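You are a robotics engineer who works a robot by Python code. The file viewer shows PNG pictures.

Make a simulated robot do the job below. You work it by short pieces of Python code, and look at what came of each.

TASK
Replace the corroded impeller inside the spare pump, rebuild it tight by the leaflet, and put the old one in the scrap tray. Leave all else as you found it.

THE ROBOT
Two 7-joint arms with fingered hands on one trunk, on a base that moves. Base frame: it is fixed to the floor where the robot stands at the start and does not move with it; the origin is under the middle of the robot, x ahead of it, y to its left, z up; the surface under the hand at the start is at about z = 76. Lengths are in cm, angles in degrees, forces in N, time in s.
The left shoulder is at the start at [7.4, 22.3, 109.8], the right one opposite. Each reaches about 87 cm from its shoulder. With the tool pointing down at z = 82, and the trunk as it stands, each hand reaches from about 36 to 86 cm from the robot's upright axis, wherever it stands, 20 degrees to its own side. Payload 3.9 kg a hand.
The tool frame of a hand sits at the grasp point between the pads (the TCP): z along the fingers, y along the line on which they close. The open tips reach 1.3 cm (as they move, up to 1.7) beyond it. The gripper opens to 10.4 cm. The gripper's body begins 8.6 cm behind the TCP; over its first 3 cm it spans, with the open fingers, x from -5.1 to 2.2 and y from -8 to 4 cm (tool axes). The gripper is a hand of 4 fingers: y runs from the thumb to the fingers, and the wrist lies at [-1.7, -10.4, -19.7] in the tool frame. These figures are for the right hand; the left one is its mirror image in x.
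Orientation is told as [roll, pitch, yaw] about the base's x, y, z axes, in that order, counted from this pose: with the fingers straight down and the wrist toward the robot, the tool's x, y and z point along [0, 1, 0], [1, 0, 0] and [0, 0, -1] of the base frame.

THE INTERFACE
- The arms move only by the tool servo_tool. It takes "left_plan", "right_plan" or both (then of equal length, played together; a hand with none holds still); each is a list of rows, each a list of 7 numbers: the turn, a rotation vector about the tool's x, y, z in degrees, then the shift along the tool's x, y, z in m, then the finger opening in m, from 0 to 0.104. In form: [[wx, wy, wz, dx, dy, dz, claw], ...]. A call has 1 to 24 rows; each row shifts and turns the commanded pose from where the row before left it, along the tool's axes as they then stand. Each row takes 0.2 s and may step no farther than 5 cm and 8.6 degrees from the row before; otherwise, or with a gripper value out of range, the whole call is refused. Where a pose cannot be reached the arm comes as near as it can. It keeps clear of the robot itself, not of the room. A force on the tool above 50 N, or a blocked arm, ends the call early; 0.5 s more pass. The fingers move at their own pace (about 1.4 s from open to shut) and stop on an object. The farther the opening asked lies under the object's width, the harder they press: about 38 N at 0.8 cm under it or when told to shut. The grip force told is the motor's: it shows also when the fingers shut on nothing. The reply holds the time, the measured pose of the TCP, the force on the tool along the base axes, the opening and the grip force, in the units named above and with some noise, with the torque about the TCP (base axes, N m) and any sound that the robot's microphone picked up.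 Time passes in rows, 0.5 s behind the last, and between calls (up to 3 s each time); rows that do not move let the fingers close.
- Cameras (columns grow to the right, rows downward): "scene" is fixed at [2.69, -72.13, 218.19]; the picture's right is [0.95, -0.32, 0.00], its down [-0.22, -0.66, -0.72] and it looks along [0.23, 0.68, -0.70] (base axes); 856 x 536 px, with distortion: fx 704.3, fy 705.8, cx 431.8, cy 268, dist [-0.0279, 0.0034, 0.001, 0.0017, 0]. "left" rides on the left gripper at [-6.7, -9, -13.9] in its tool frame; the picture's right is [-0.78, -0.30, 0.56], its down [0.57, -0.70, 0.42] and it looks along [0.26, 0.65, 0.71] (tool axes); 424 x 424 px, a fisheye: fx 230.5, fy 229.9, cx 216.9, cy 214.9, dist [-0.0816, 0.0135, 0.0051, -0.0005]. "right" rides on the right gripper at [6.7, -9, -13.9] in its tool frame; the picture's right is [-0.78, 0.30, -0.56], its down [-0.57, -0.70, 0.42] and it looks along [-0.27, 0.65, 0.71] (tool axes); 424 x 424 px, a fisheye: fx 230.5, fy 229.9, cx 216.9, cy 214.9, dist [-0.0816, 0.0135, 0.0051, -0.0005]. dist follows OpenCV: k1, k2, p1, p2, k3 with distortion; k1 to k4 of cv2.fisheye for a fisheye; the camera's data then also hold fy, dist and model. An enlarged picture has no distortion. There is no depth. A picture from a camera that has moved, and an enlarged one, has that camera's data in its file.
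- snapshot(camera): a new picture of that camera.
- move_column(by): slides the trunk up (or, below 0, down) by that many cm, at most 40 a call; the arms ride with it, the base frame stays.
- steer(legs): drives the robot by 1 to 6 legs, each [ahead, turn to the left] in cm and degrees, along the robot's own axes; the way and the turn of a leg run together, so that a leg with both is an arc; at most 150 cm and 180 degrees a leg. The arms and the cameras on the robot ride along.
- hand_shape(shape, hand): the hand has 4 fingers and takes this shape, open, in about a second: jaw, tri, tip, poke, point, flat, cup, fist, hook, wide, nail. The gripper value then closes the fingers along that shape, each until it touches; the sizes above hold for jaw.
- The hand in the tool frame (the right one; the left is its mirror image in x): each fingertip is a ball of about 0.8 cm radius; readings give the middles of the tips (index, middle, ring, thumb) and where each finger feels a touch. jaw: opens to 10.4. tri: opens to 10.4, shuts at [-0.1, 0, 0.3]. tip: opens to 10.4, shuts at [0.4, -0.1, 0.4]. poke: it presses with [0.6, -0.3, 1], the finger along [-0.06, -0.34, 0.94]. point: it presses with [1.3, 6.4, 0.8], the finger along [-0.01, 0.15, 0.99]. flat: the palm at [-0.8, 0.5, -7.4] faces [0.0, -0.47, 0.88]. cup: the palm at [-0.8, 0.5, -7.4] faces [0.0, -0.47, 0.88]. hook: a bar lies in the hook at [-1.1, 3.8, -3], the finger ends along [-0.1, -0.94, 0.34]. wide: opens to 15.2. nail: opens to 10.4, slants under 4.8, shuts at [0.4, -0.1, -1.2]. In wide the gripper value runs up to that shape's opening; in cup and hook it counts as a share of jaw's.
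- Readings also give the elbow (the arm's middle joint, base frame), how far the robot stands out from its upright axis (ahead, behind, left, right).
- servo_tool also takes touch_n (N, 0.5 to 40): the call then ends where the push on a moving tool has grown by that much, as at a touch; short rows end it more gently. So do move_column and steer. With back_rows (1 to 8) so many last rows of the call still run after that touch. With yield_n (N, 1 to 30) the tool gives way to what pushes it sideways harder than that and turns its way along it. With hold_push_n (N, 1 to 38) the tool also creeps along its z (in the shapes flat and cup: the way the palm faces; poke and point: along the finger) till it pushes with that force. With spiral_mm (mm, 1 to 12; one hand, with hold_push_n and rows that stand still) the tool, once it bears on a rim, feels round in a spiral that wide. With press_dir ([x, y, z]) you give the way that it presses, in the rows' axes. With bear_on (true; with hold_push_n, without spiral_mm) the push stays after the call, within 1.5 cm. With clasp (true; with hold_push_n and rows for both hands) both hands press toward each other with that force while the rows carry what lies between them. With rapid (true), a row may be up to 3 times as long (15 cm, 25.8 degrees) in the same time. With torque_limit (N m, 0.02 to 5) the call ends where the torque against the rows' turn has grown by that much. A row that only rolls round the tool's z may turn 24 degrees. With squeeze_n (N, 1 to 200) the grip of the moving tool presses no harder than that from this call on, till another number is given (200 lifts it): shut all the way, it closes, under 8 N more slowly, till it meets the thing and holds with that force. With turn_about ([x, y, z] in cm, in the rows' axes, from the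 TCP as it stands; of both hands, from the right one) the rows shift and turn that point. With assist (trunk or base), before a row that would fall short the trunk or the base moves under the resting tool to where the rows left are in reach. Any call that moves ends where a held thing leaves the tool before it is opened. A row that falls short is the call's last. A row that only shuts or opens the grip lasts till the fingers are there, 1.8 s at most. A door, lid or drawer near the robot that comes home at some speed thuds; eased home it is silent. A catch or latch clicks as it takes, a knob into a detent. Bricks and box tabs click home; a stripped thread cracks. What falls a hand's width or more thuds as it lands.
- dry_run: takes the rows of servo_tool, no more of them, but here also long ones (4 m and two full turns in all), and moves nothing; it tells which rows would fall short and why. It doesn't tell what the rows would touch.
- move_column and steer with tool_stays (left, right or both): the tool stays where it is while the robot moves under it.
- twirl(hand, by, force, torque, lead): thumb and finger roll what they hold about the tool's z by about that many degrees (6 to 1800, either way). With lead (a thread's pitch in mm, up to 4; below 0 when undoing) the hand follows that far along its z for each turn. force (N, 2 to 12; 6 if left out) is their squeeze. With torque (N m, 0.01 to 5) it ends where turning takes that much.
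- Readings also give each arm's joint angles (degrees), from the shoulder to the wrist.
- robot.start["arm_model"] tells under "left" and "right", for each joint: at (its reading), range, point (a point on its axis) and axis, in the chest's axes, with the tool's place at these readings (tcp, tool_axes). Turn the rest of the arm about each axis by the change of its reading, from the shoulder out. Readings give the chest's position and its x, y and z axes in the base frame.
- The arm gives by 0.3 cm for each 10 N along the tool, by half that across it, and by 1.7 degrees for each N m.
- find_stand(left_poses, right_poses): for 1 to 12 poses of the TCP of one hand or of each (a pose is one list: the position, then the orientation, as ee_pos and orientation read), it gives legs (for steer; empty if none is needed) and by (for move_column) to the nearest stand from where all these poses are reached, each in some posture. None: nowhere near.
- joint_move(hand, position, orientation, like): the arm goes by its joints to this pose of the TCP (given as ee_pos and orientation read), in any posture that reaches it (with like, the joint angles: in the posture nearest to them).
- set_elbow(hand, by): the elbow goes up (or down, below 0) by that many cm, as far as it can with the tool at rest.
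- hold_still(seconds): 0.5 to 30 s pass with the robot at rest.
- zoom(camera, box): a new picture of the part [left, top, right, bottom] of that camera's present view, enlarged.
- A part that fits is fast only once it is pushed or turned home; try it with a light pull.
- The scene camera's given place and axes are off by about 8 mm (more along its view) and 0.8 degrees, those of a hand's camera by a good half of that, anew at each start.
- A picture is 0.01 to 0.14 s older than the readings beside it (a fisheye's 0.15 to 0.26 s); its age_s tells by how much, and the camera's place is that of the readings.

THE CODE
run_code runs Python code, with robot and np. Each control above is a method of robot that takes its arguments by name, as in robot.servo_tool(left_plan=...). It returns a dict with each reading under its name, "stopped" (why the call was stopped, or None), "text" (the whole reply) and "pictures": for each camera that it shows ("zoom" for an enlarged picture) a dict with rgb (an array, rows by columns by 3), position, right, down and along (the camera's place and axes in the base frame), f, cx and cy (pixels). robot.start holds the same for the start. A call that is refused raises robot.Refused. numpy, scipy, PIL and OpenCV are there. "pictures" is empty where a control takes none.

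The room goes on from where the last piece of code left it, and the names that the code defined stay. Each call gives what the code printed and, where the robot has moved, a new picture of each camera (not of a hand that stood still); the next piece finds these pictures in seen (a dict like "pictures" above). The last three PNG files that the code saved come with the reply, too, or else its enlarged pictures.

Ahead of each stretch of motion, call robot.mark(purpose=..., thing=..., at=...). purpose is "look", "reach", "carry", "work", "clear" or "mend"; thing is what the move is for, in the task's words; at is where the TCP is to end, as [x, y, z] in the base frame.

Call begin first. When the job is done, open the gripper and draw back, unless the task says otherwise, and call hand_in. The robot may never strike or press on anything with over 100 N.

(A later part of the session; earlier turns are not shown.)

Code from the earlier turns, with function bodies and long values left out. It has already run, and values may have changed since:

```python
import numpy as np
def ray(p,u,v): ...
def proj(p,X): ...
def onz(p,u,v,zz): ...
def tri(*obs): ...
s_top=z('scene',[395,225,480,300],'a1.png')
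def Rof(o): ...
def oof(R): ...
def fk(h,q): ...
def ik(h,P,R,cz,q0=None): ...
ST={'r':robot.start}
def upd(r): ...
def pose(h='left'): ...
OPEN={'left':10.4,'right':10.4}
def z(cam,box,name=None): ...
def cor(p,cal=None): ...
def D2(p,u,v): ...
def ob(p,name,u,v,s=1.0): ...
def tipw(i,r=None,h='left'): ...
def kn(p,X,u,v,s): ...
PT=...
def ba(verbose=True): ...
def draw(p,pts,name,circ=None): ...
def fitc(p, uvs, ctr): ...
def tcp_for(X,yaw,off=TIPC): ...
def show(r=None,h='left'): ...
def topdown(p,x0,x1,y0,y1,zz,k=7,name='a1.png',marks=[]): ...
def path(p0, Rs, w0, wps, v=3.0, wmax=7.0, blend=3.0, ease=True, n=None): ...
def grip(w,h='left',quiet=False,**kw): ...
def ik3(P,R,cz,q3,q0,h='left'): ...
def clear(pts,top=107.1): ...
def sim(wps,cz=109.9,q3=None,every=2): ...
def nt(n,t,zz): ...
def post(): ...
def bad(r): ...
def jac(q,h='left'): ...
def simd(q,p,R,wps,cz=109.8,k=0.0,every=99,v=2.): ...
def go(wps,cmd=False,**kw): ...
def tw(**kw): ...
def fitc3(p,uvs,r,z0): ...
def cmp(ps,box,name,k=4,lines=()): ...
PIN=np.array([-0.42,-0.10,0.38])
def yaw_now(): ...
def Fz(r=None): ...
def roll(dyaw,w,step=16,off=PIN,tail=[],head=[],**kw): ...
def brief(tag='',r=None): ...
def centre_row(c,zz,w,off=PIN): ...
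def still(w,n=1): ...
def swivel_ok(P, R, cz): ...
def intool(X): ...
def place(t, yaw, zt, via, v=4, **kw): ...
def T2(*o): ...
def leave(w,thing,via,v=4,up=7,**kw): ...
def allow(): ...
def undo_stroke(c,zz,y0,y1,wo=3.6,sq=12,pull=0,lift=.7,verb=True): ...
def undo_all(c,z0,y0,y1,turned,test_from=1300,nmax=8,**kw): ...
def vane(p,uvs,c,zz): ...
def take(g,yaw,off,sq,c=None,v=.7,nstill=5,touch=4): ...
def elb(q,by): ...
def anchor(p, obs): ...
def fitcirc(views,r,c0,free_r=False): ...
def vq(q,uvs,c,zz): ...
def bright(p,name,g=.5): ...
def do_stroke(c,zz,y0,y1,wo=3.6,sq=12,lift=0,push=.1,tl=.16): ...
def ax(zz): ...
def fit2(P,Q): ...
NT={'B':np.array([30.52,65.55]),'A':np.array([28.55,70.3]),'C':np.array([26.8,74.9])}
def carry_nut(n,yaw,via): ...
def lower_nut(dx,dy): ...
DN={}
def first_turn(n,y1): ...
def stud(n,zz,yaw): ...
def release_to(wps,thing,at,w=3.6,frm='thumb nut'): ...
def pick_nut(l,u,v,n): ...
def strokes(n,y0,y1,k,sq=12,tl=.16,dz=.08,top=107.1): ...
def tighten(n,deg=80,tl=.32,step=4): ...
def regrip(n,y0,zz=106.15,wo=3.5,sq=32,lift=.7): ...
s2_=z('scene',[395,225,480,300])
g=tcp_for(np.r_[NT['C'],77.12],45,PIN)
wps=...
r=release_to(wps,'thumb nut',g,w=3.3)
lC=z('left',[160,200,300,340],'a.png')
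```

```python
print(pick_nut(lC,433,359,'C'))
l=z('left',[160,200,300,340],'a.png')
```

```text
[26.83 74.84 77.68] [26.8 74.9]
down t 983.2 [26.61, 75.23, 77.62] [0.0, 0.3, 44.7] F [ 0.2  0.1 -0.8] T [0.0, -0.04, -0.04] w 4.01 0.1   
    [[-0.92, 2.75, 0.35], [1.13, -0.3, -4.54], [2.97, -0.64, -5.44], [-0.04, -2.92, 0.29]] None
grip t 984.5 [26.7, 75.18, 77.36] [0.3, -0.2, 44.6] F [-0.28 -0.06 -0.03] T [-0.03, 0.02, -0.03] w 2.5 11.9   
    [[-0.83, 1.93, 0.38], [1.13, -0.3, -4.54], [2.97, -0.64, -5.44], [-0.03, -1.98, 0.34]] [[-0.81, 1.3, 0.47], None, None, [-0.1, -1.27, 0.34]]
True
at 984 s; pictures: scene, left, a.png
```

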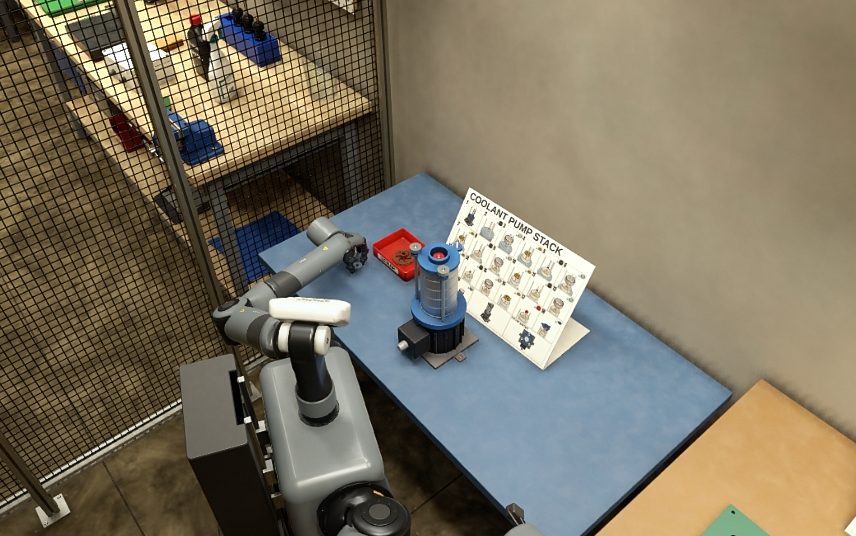

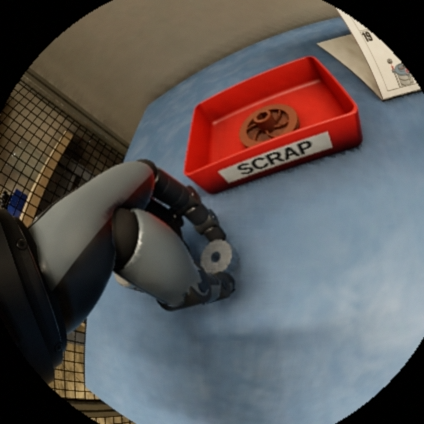

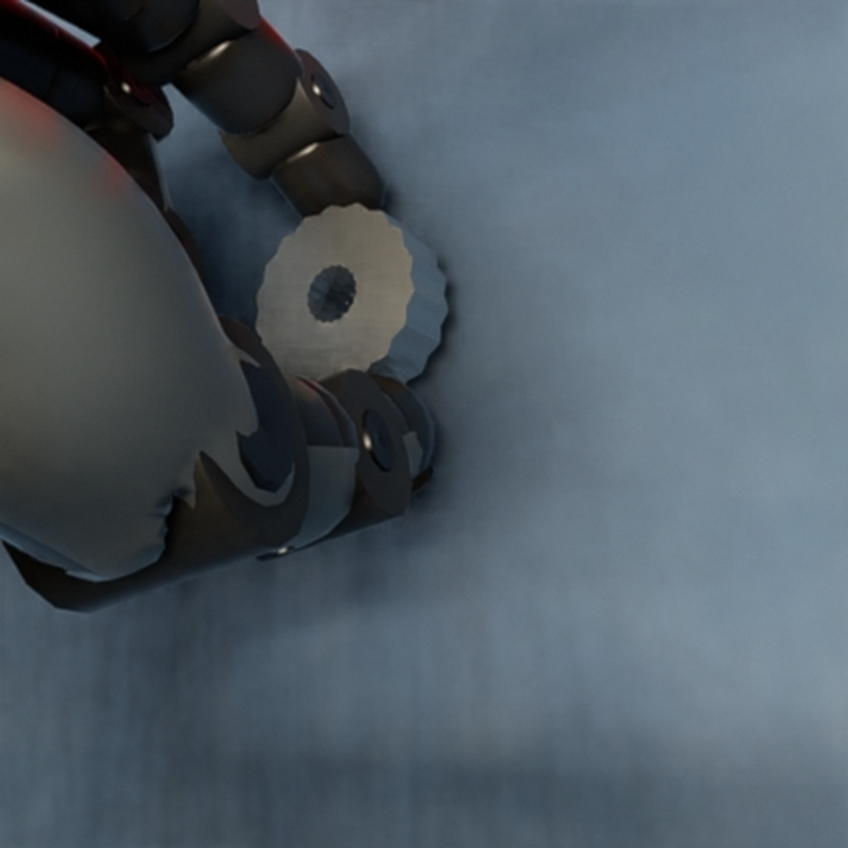

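```python
X=onz(cor(l),*D2(l,332,293),77.68);NOFF=intool(X);print(NOFF)
r=carry_nut('B',12,[(np.array([30,66,98.]),35,None),(np.array([36,55,112.5]),22,None)])
l=z('left',[140,170,340,370],'a.png');s=z('scene',[425,220,485,270],'b.png')
```

```text
[-0.2  -0.04 -0.32]
hover t 988.6 [46.02, 45.05, 108.94] [-0.1, -0.4, 12.3] F [-0.6  0.6 -0.6] T [0.01, 0.01, 0.01] w 2.27 12.3   
   q [-40.4, 91.8, 63.5, 122.1, 85.8, -78.0, 37.4] el [3.44, 51.08, 114.76] chest 110.41
[ 46.2   44.91 108.85] [[-0.8, 1.85, 0.41], [1.03, -0.15, -5.7], [3.09, -0.48, -6.61], [0.05, -1.91, 0.26]]
at 989 s; pictures: scene, left, a.png, b.png
```

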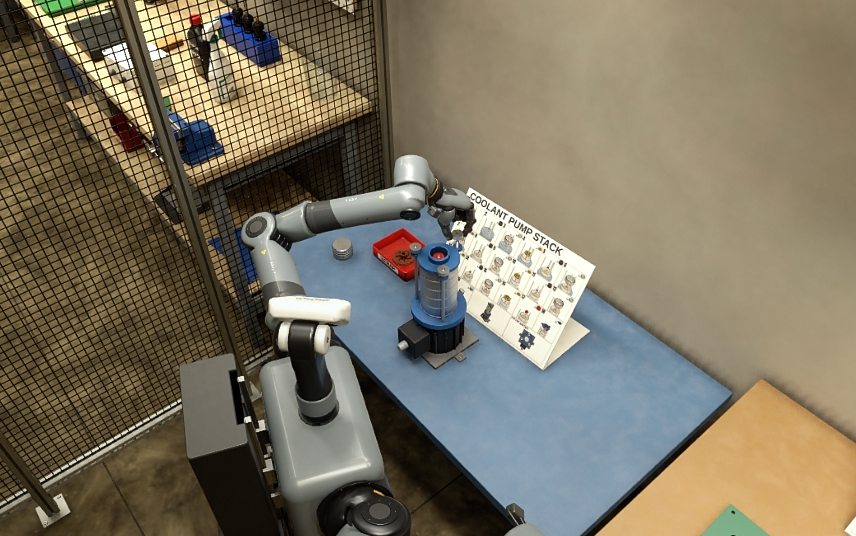

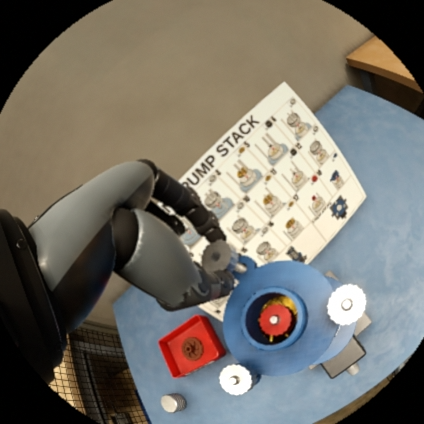

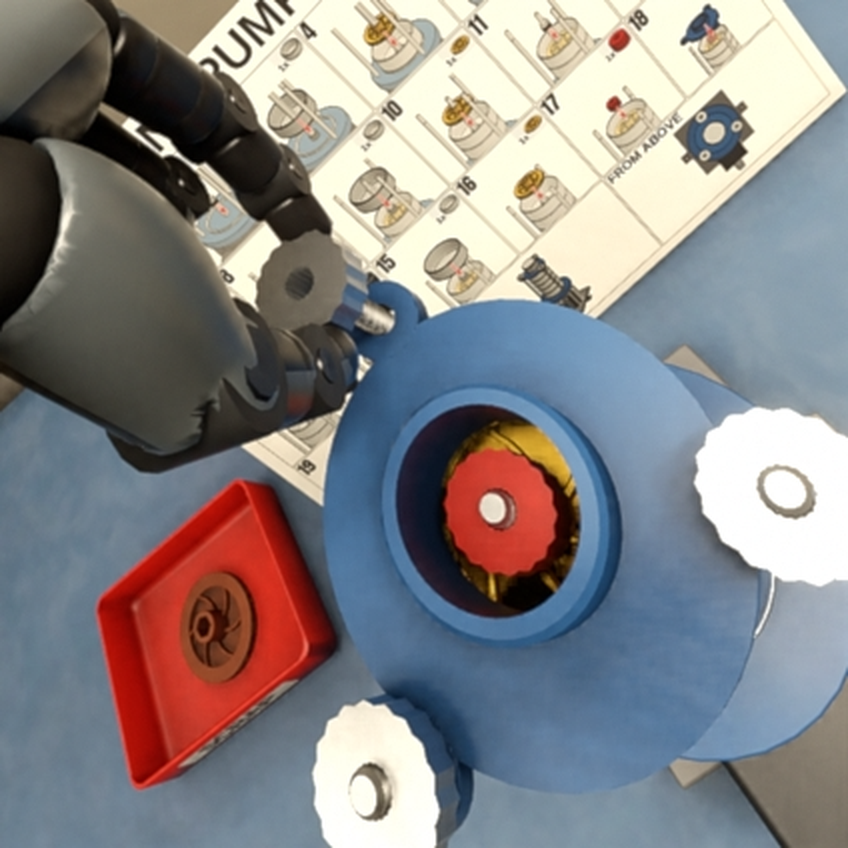

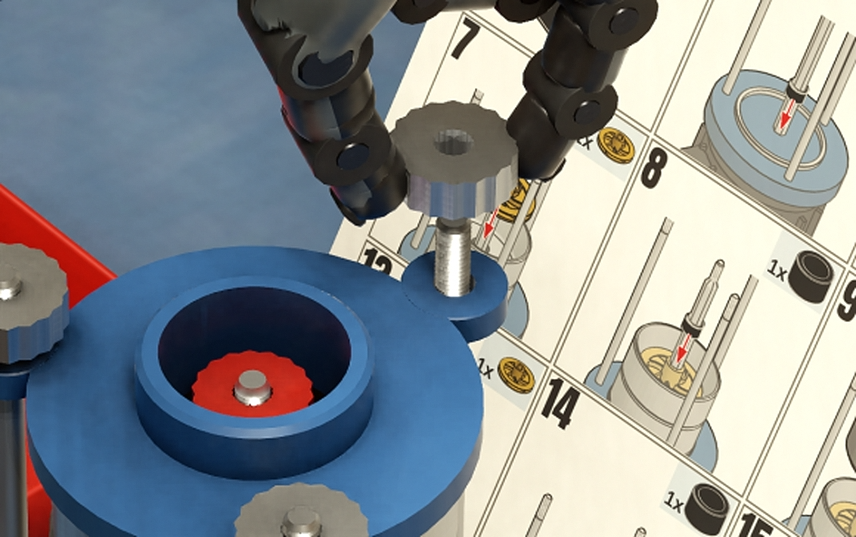

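```python
q,t=anchor(l,[('C',786,491),('S',493,508),('A',364,795)]);print(t)
X=tri((q,*D2(l,299,283)),(cor(s),454,142));print(X);p,R=pose();print('by grip',p+R@NOFF,PT['B'])
print(proj(cor(s),PT['B']-[0,0,1.8]),proj(cor(s),PT['S']),np.array(proj(q,PT['B']-[0,0,1.84]))*2)
d=PT['B'][:2]-X[0][:2];print(d)
if np.linalg.norm(d)<.35 and max(X[1])<.07:
    r=lower_nut(*d)
    l=z('left',[160,200,300,340],'a.png');s=z('scene',[425,220,485,270],'b.png')
```

```text
[ 0.05  0.09 -0.09]
(array([ 46.3 ,  44.99, 109.1 ]), [0.01, 0.01])
by grip [ 46.03  44.85 109.26] [ 46.21  44.71 107.04]
[[450.85 281.97]] [[251.28 380.81]] [[379.36 322.22]]
[-0.1  -0.28]
t 991.6 pos [45.98, 44.91, 107.01] ori [0.1, 0.0, 12.3] F [0.4, 2.5, -1.2] T [-0.02, 0.0, -0.03] w 2.29 gf 12.2 stop stopped in row 12 (left hand): the force on the tool changed by as much as was asked; the commanded pose now lies on the row's line, as far along as the tool got
   > left_touch: [[-0.68, 1.29, 0.49], -, -, [-0.13, -1.25, 0.33]]
   > stopped in row 12 (left hand): the force on the tool changed by as much as was asked; the commanded pose now lies on the row's line, as far along as the tool got
down t 991.6 [45.98, 44.91, 107.01] [0.1, 0.0, 12.3] F [ 0.4  2.5 -1.2] T [-0.02, 0.0, -0.03] w 2.29 12.2  stopped in row 12 (left hand): the force on the tool changed by as much as was asked; the commanded pose now lies on the row's line, as far along as the tool got 
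[[-0.8, 1.85, 0.41], [1.03, -0.15, -5.7], [3.09, -0.48, -6.61], [-0.03, -1.76, 0.27]]
at 992 s; pictures: scene, left, a.png, b.png
```

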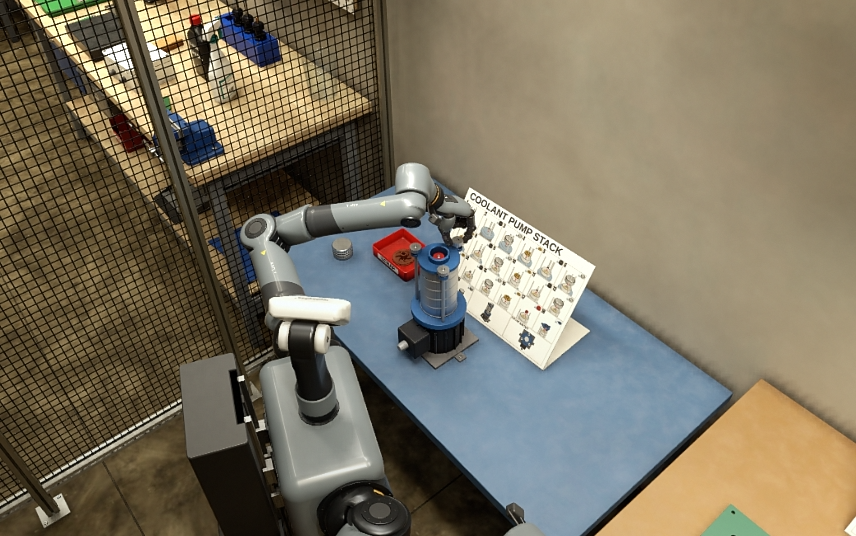

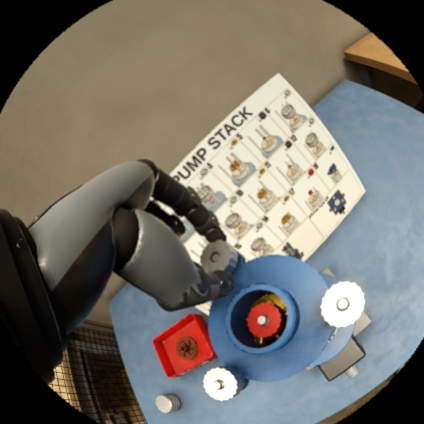

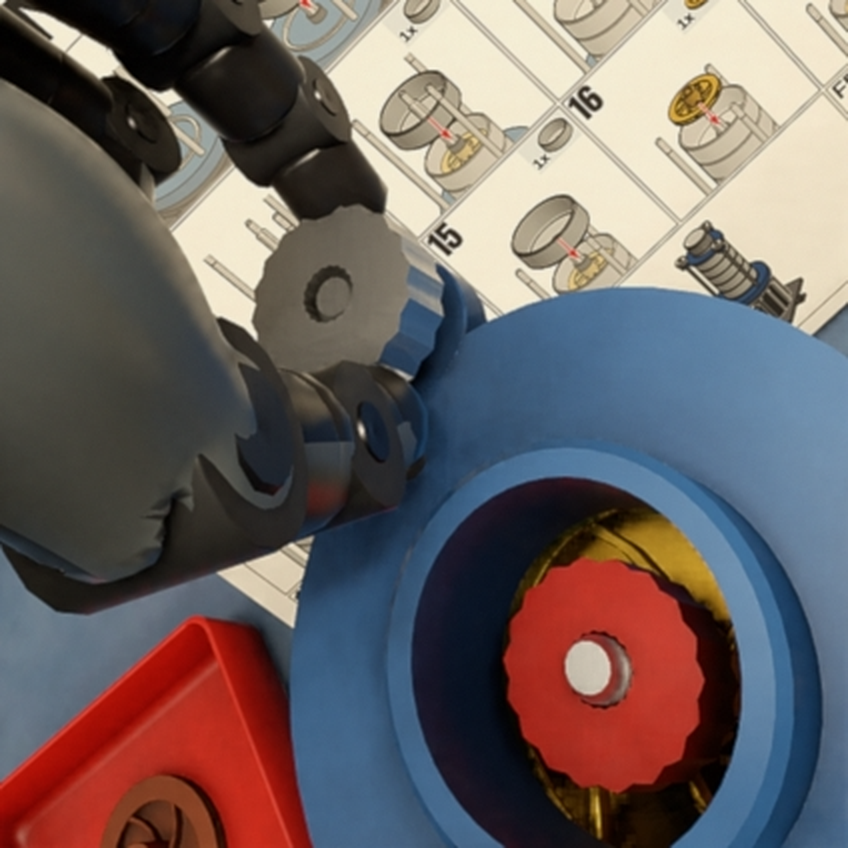

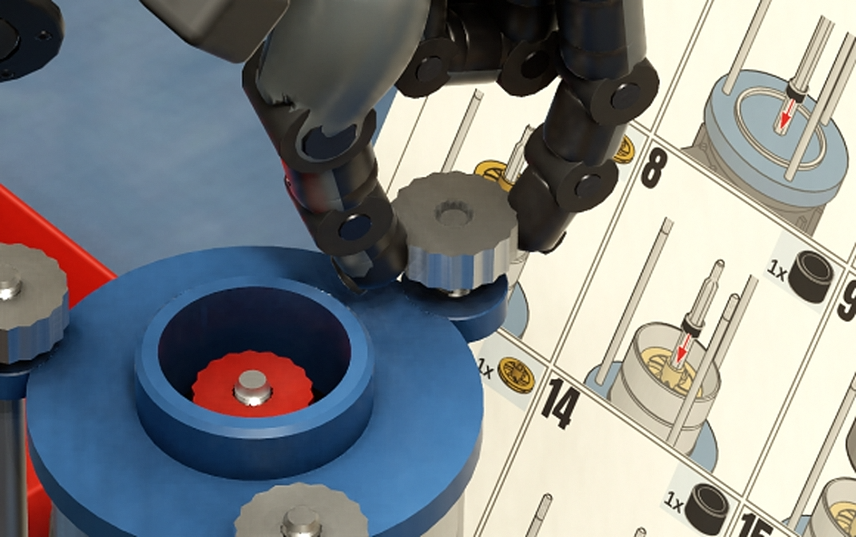

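```python
r=first_turn('B',-105)
if not bad(r): print(strokes('B',105,-105,3,dz=.02,top=106.9),DN)
l=z('left',[160,200,300,340],'a.png');s=z('scene',[425,220,485,270],'b.png')
```

```text
first t 994.1 [46.28, 44.41, 106.92] [0.2, -0.4, -105.2] F [2.8 2.6 0.1] T [0.04, -0.02, 0.0] w 2.3 12.1   
turn t 1004.8 [46.52, 44.51, 107.1] [0.3, -0.2, -104.9] F [-0.5 -0.7 -0.1] T [-0.02, 0.02, 0.03] w 1.97 12.3   
turn t 1014.7 [46.51, 44.57, 106.94] [0.2, -0.3, -104.9] F [-1.7 -1.3 -0.9] T [-0.06, 0.0, 0.01] w 2.22 6.9   
turn t 1025.2 [46.49, 44.54, 106.73] [0.2, -0.6, -104.9] F [-2.6 -0.1  0.1] T [0.01, 0.02, 0.01] w 2.21 12.4   
ok {'C': 1547.9, 'A': 1569.9, 'B': 747.1}
at 1025 s; pictures: scene, left, a.png, b.png
```

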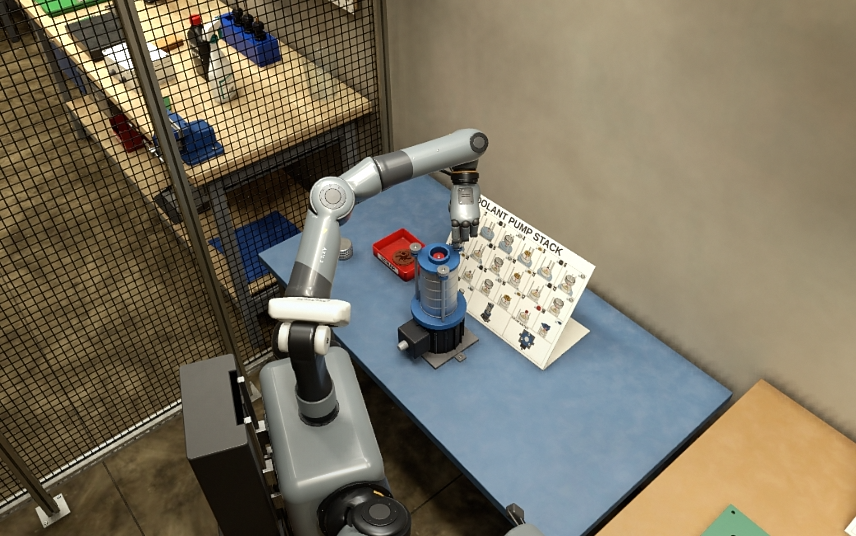

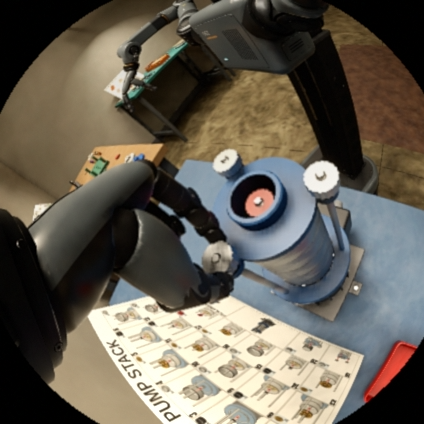

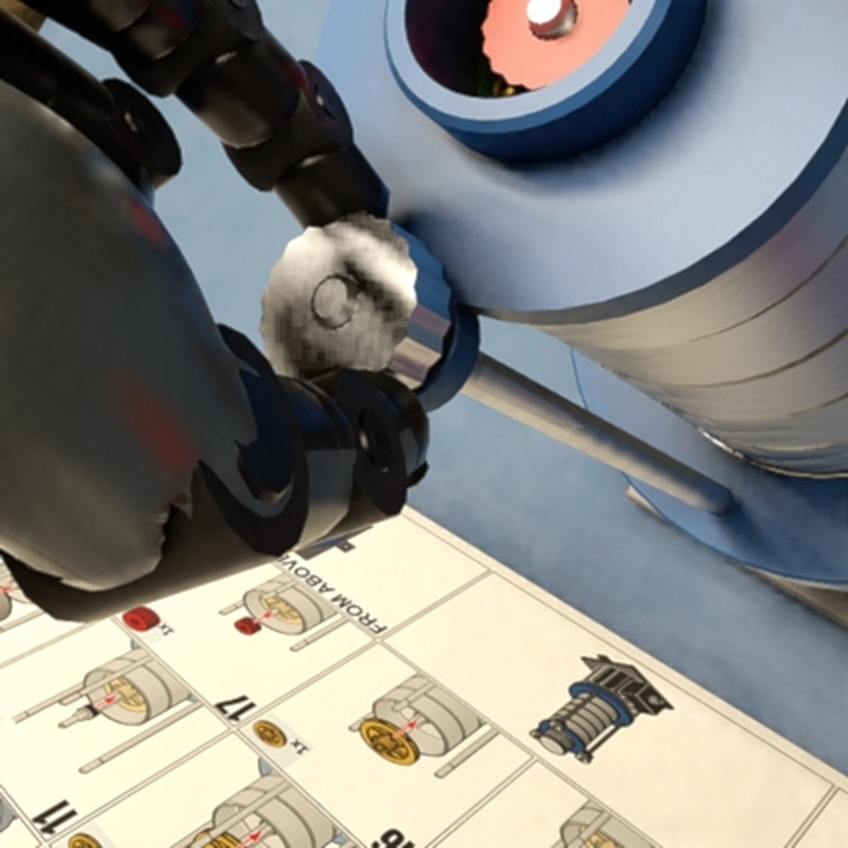

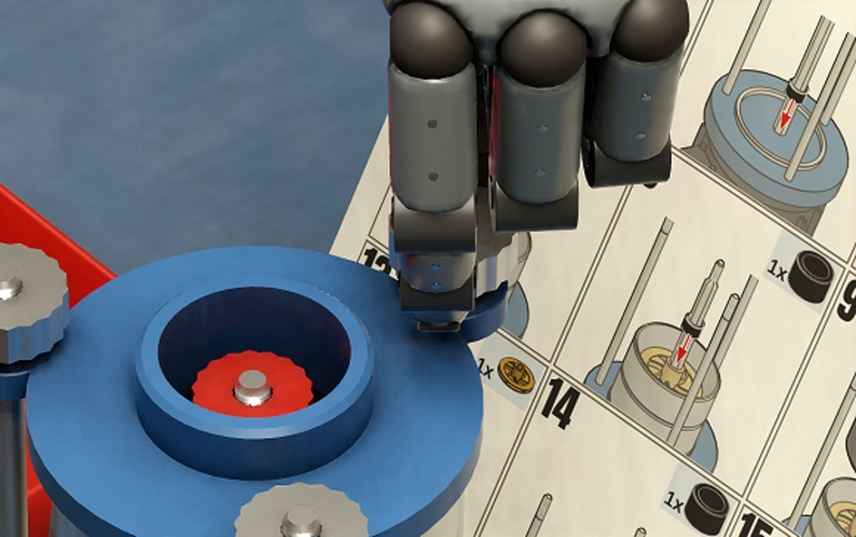

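```python
o=strokes('B',105,-105,3,dz=.0,top=106.9);print(o,DN)
if o=='ok': print(strokes('B',105,-105,1,sq=30,tl=.22,dz=0,top=106.9),DN,allow())
l=z('left',[160,200,300,340],'a.png');s=z('scene',[405,220,485,290],'b.png')
```

```text
turn t 1034.4 [46.64, 44.38, 106.86] [0.4, -0.3, -104.8] F [-0.6 -2.4  0.1] T [-0.02, -0.03, 0.05] w 2.28 12.3   
turn t 1044.0 [46.59, 44.47, 106.73] [0.0, -0.4, -105.4] F [-0.7 -1.  -0.1] T [0.01, 0.07, 0.04] w 2.42 11.9   
turn t 1053.8 [46.92, 44.22, 106.45] [0.3, -0.3, -105.3] F [ 3.4 -1.6  0.5] T [-0.01, 0.01, 0.04] w 1.5 10.2   
ok {'C': 1547.9, 'A': 1569.9, 'B': 1377.6}
turn t 1062.5 [46.46, 45.0, 106.5] [0.2, -0.2, -24.2] F [-3.2 -0.9  0.4] T [-0.02, -0.01, 0.28] w 1.29 29.8  stopped in row 11 (left hand): the torque grew by the amount asked; the commanded pose is now the measured one 
tight {'C': 1547.9, 'A': 1569.9, 'B': 1507.0} [' [100.0, -180.0]']
at 1063 s; pictures: scene, left, a.png, b.png
```

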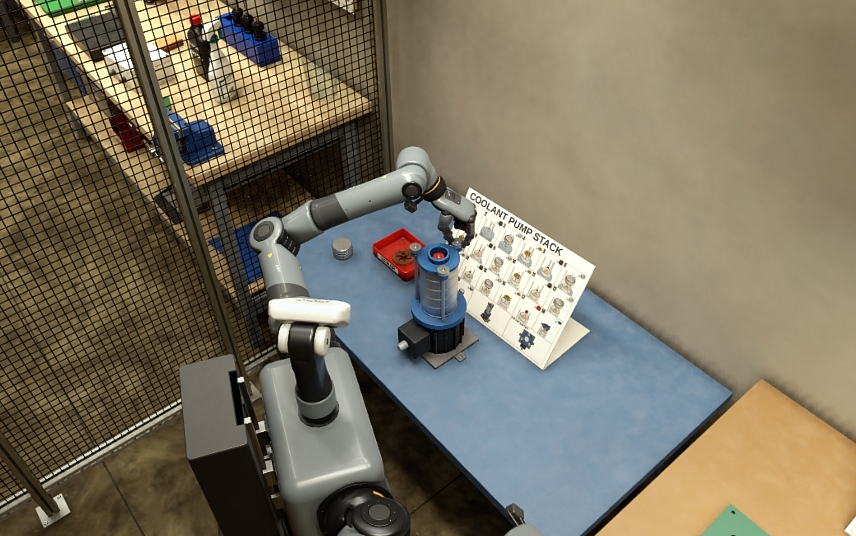

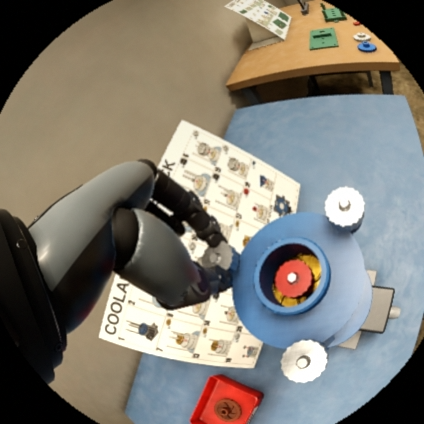

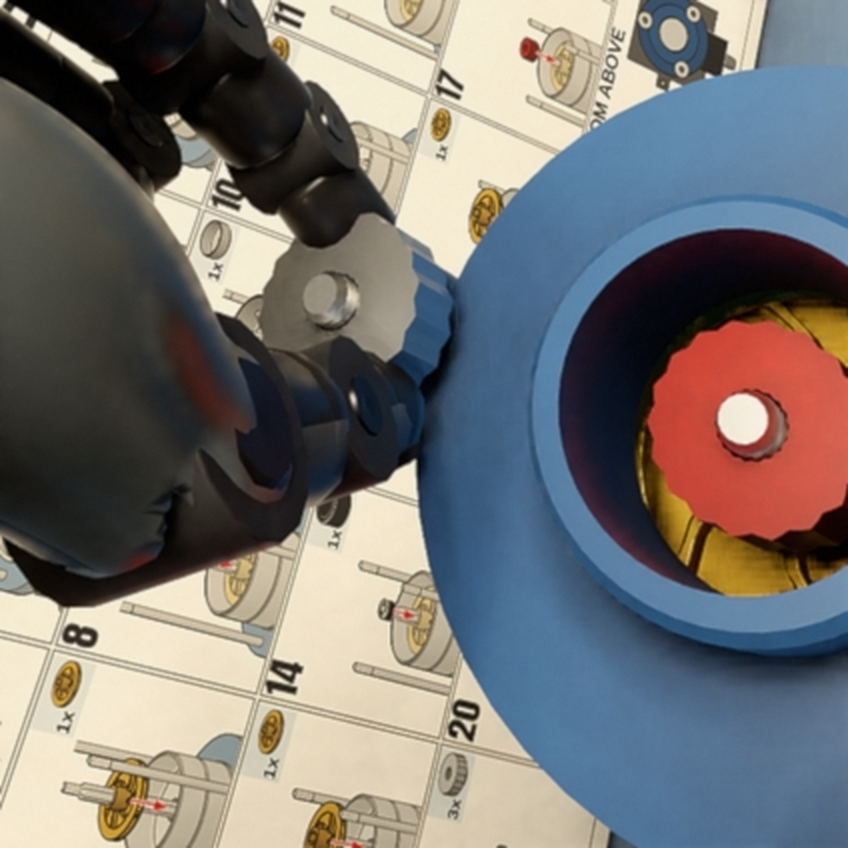

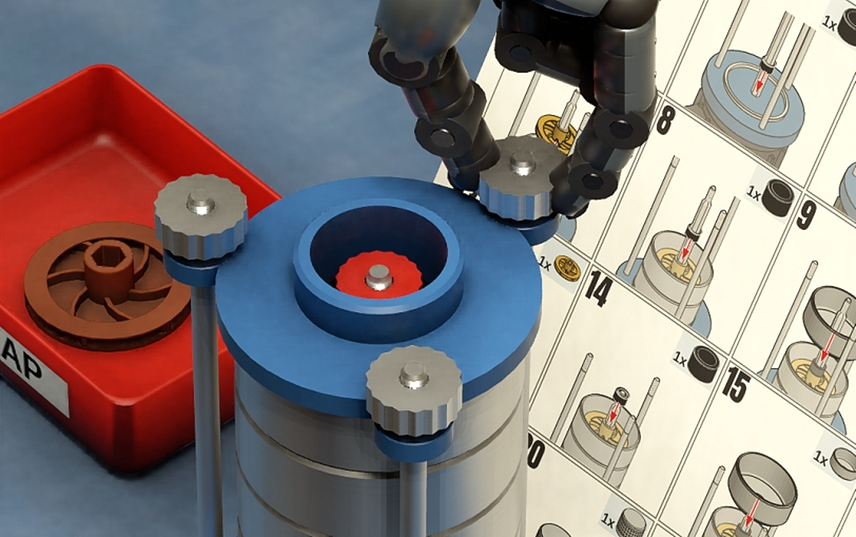

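```python
print(ST['r']['left_fingertips'],ST['r']['left_touch'])
s2_=z('scene',[395,225,480,300])
cmp([s_top,s2_],[500,70,640,220],'a.png',k=6,lines=[90,120,150,170,190])
cmp([s_top,s2_],[180,60,680,460],'b.png',k=2)
```

```text
[[-0.81, 1.18, 0.42], [1.16, -0.21, -5.8], [3.03, -0.36, -6.38], [0.01, -1.56, 0.18]] [[-0.83, 1.07, 0.43], None, None, [-0.04, -1.45, 0.15]]
at 1063 s; pictures: a.png, b.png
```

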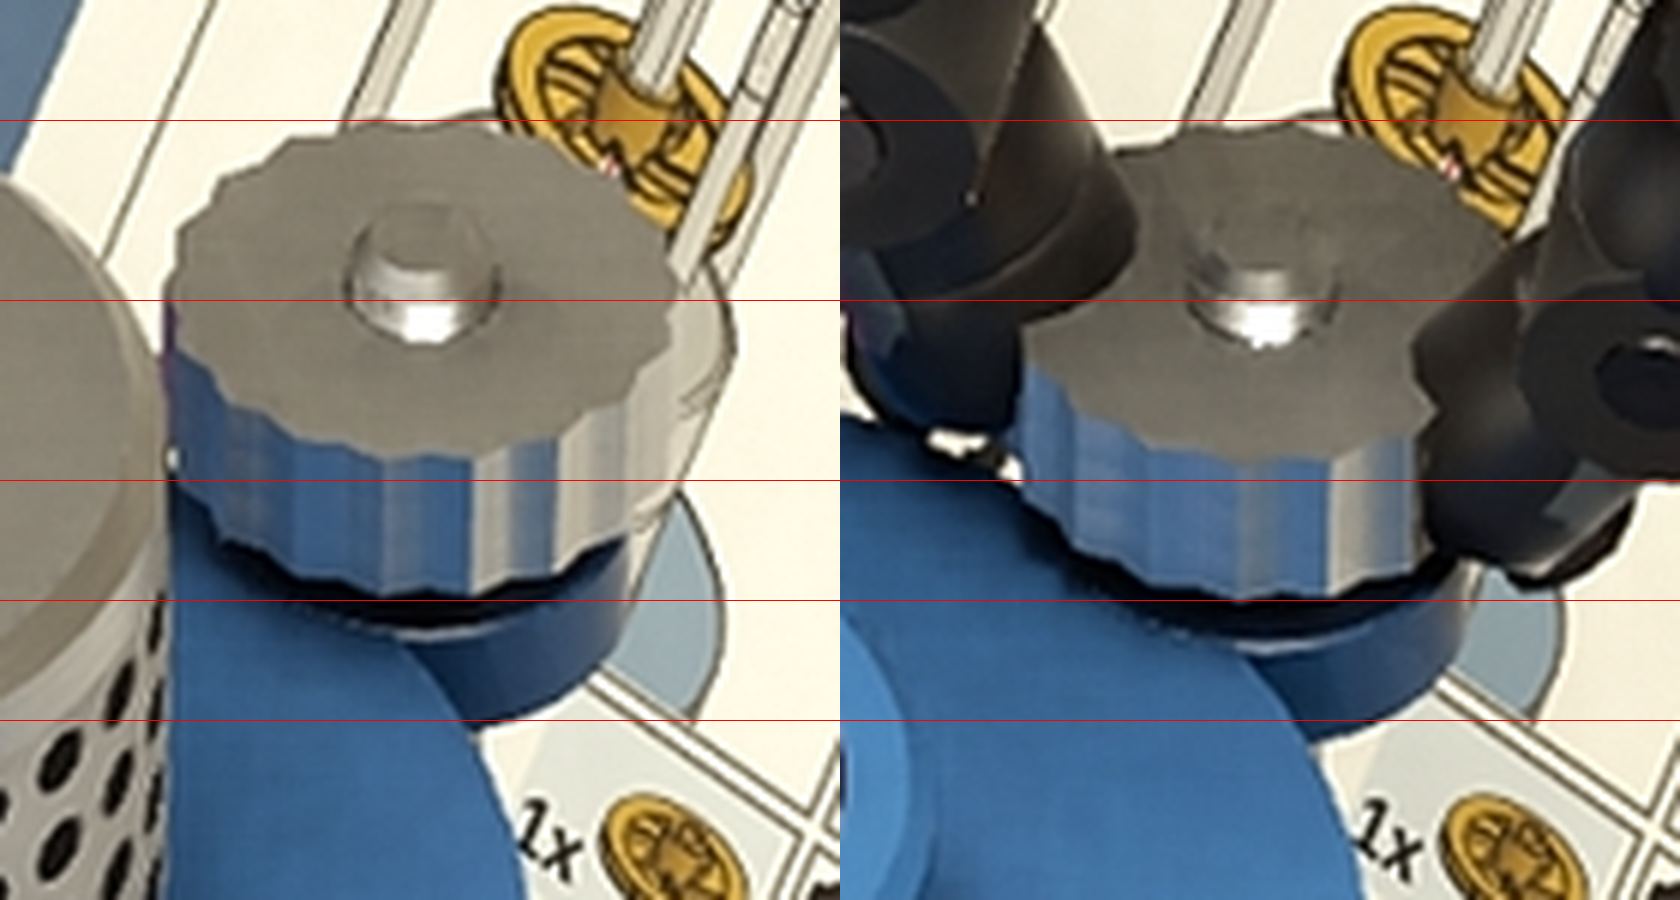

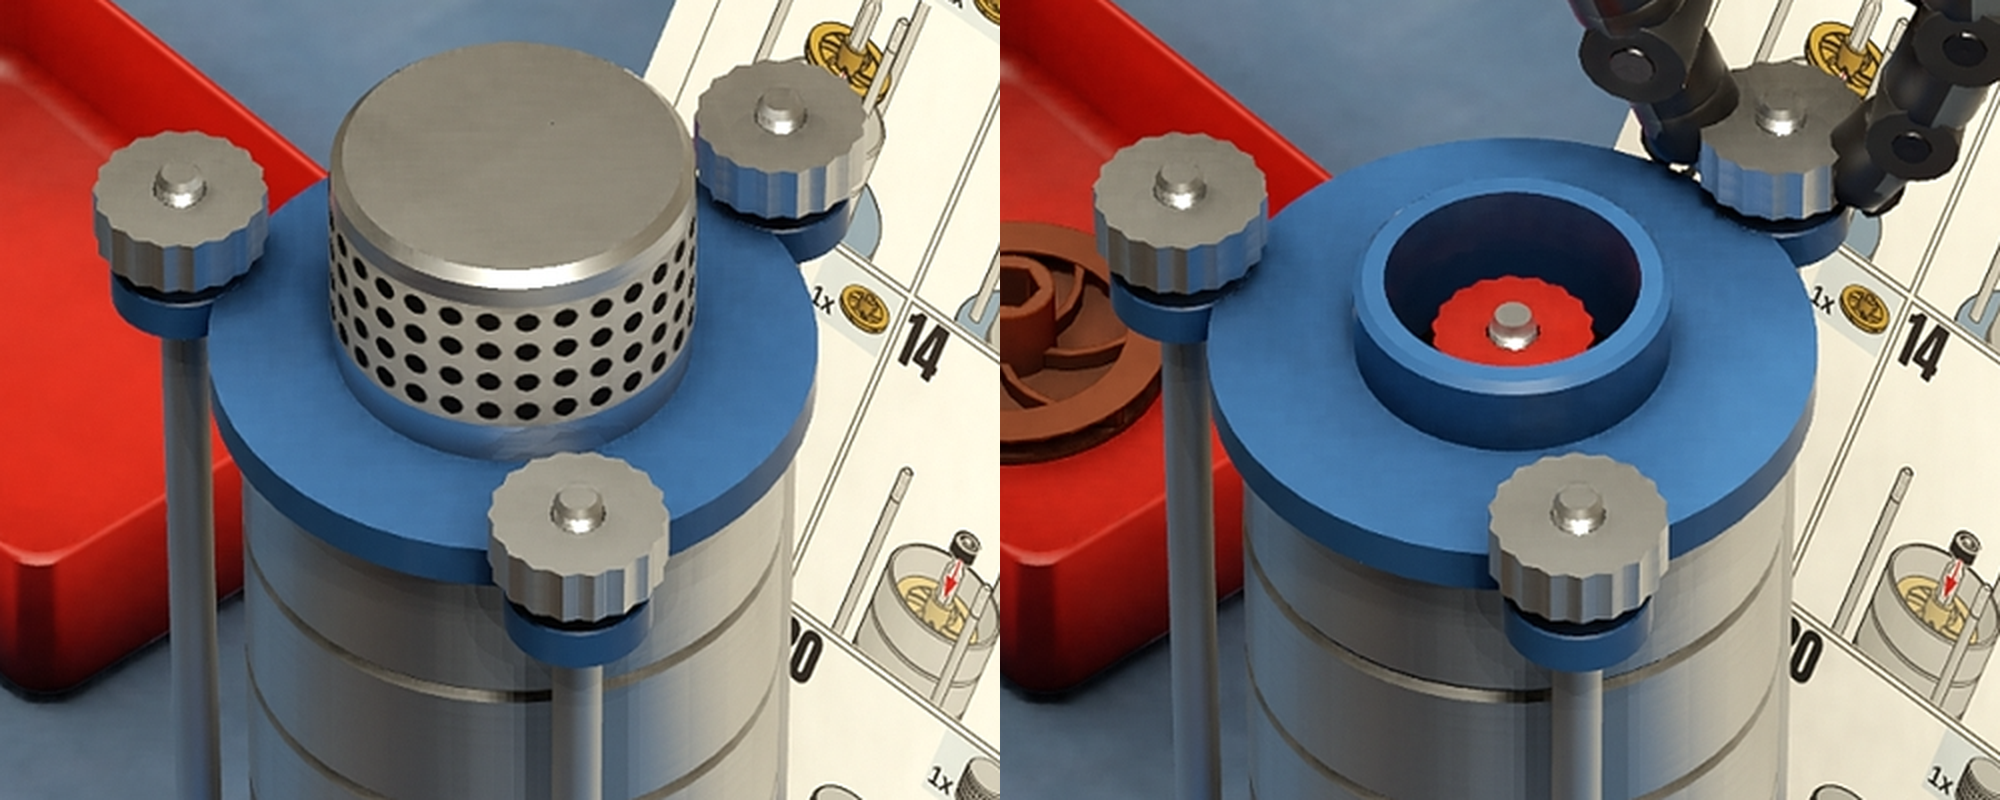

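```python
r=tighten('B',deg=21,tl=.07,step=3)
y=yaw_now()
wps=[stud('B',107.2,y),stud('B',109.3,y+8),stud('C',109.3,15),stud('C',107.6,25)]
p,R=pose();robot.mark(purpose='clear',thing='thumb nut',at=(p+[0,0,3]).tolist())
upd(robot.servo_tool(left_plan=still(3.5,2)));OPEN['left']=3.5
robot.mark(purpose='reach',thing='thumb nut',at=tcp_for(np.r_[PT['C'][:2],106.15],25,PIN).tolist())
r=go(wps,v=2,blend=1.5,quiet=True);brief('over C')
l=z('left',[160,200,300,340],'a.png');s=z('scene',[405,220,485,290],'b.png')
```

```text
tighten t 1063.7 [46.42, 44.95, 106.49] [0.4, -0.5, -27.8] F [-0.7 -1.3  0.2] T [-0.04, -0.08, 0.33] w 1.3 32.2  stopped in row 3 (left hand): the torque grew by the amount asked; the commanded pose is now the measured one 
3.6000000000000014 [[-0.81, 1.18, 0.42], [1.16, -0.21, -5.8], [3.03, -0.36, -6.38], [0.03, -1.58, 0.28]] [[-0.81, 1.21, 0.42], None, None, [0.1, -1.35, 0.2]] [' [100.0, -180.0]']
over C t 1067.7 [39.87, 37.12, 107.92] [-0.1, -0.2, 24.7] F [0.1 0.4 0.7] T [-0.03, 0.02, 0.02] w 3.59 0.1
at 1068 s; pictures: scene, left, a.png, b.png
```

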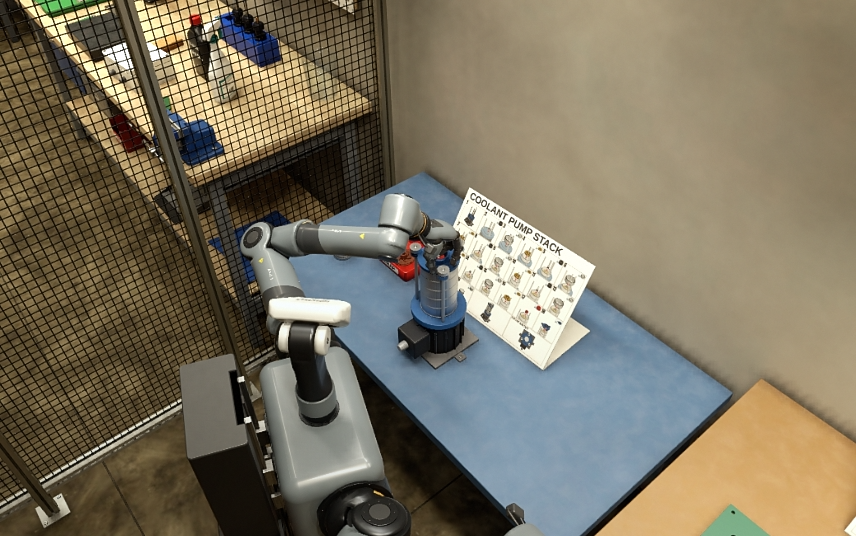

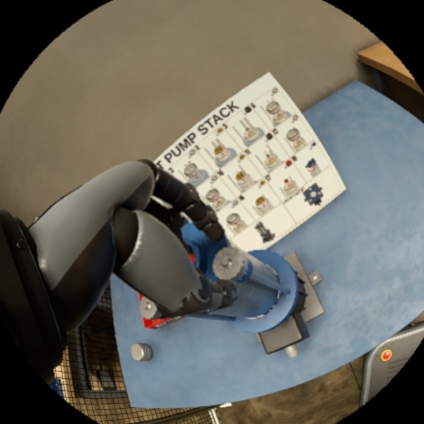

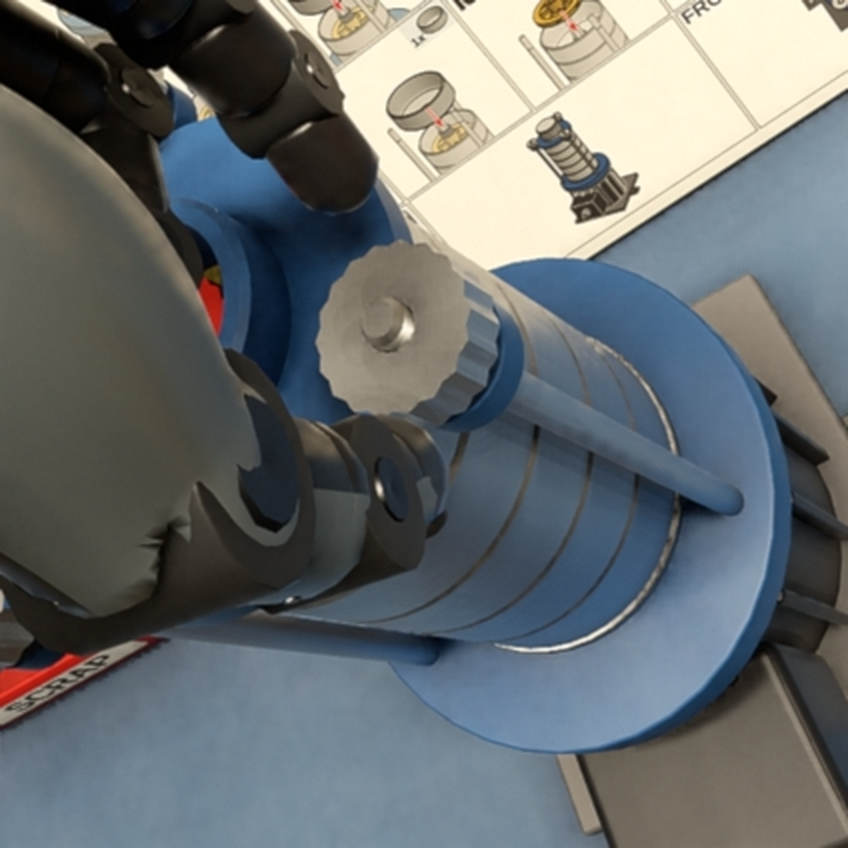

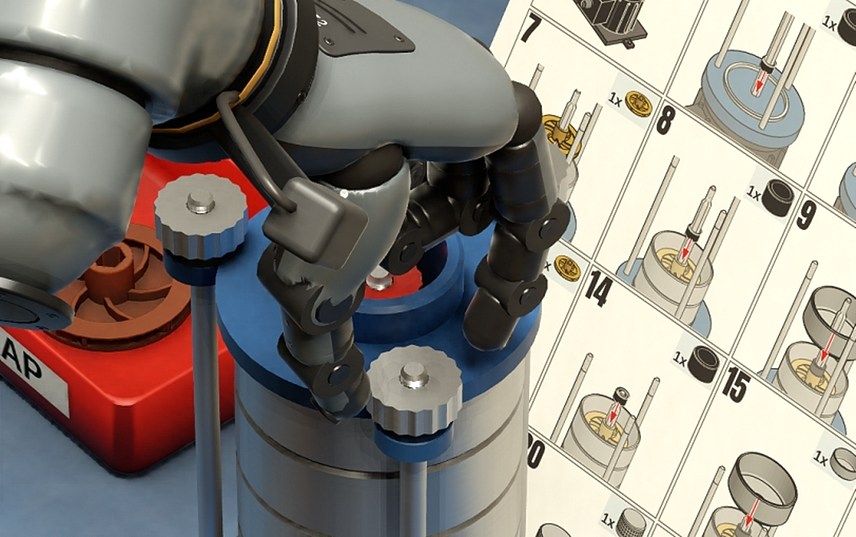

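```python
r=upd(robot.servo_tool(left_plan=[centre_row(PT['C'],106.17,3.5)]+still(0,2),squeeze_n=30));OPEN['left']=0;brief('grip')
if not bad(r):
    robot.mark(purpose='work',thing='thumb nut',at=pose()[0].tolist())
    r=tighten('C',deg=80,tl=.29,step=4)
l=z('left',[160,200,300,340],'a.png');s2_=z('scene',[395,225,480,300]);cmp([s_top,s2_],[180,60,680,460],'b.png',k=2)
```

```text
grip t 1069.6 [39.87, 37.21, 106.68] [0.3, 0.2, 25.0] F [-0.19 -2.21  0.11] T [0.02, -0.06, 0.2] w 1.9 30.1   
tighten t 1074.4 [40.23, 37.2, 106.63] [-0.3, 0.2, -20.0] F [-1.3 -0.5  0.2] T [0.02, -0.02, 0.36] w 1.84 32.1  stopped in row 13 (left hand): the torque grew by the amount asked; the commanded pose is now the measured one 
45.0 [[-0.87, 1.59, 0.37], [1.05, -0.22, -5.71], [3.04, -0.36, -6.39], [0.0, -1.85, 0.13]] [[-0.81, 1.21, 0.4], None, None, [-0.01, -1.37, 0.19]] [' [170.0, -160.0]']
at 1074 s; pictures: scene, left, a.png, b.png
```

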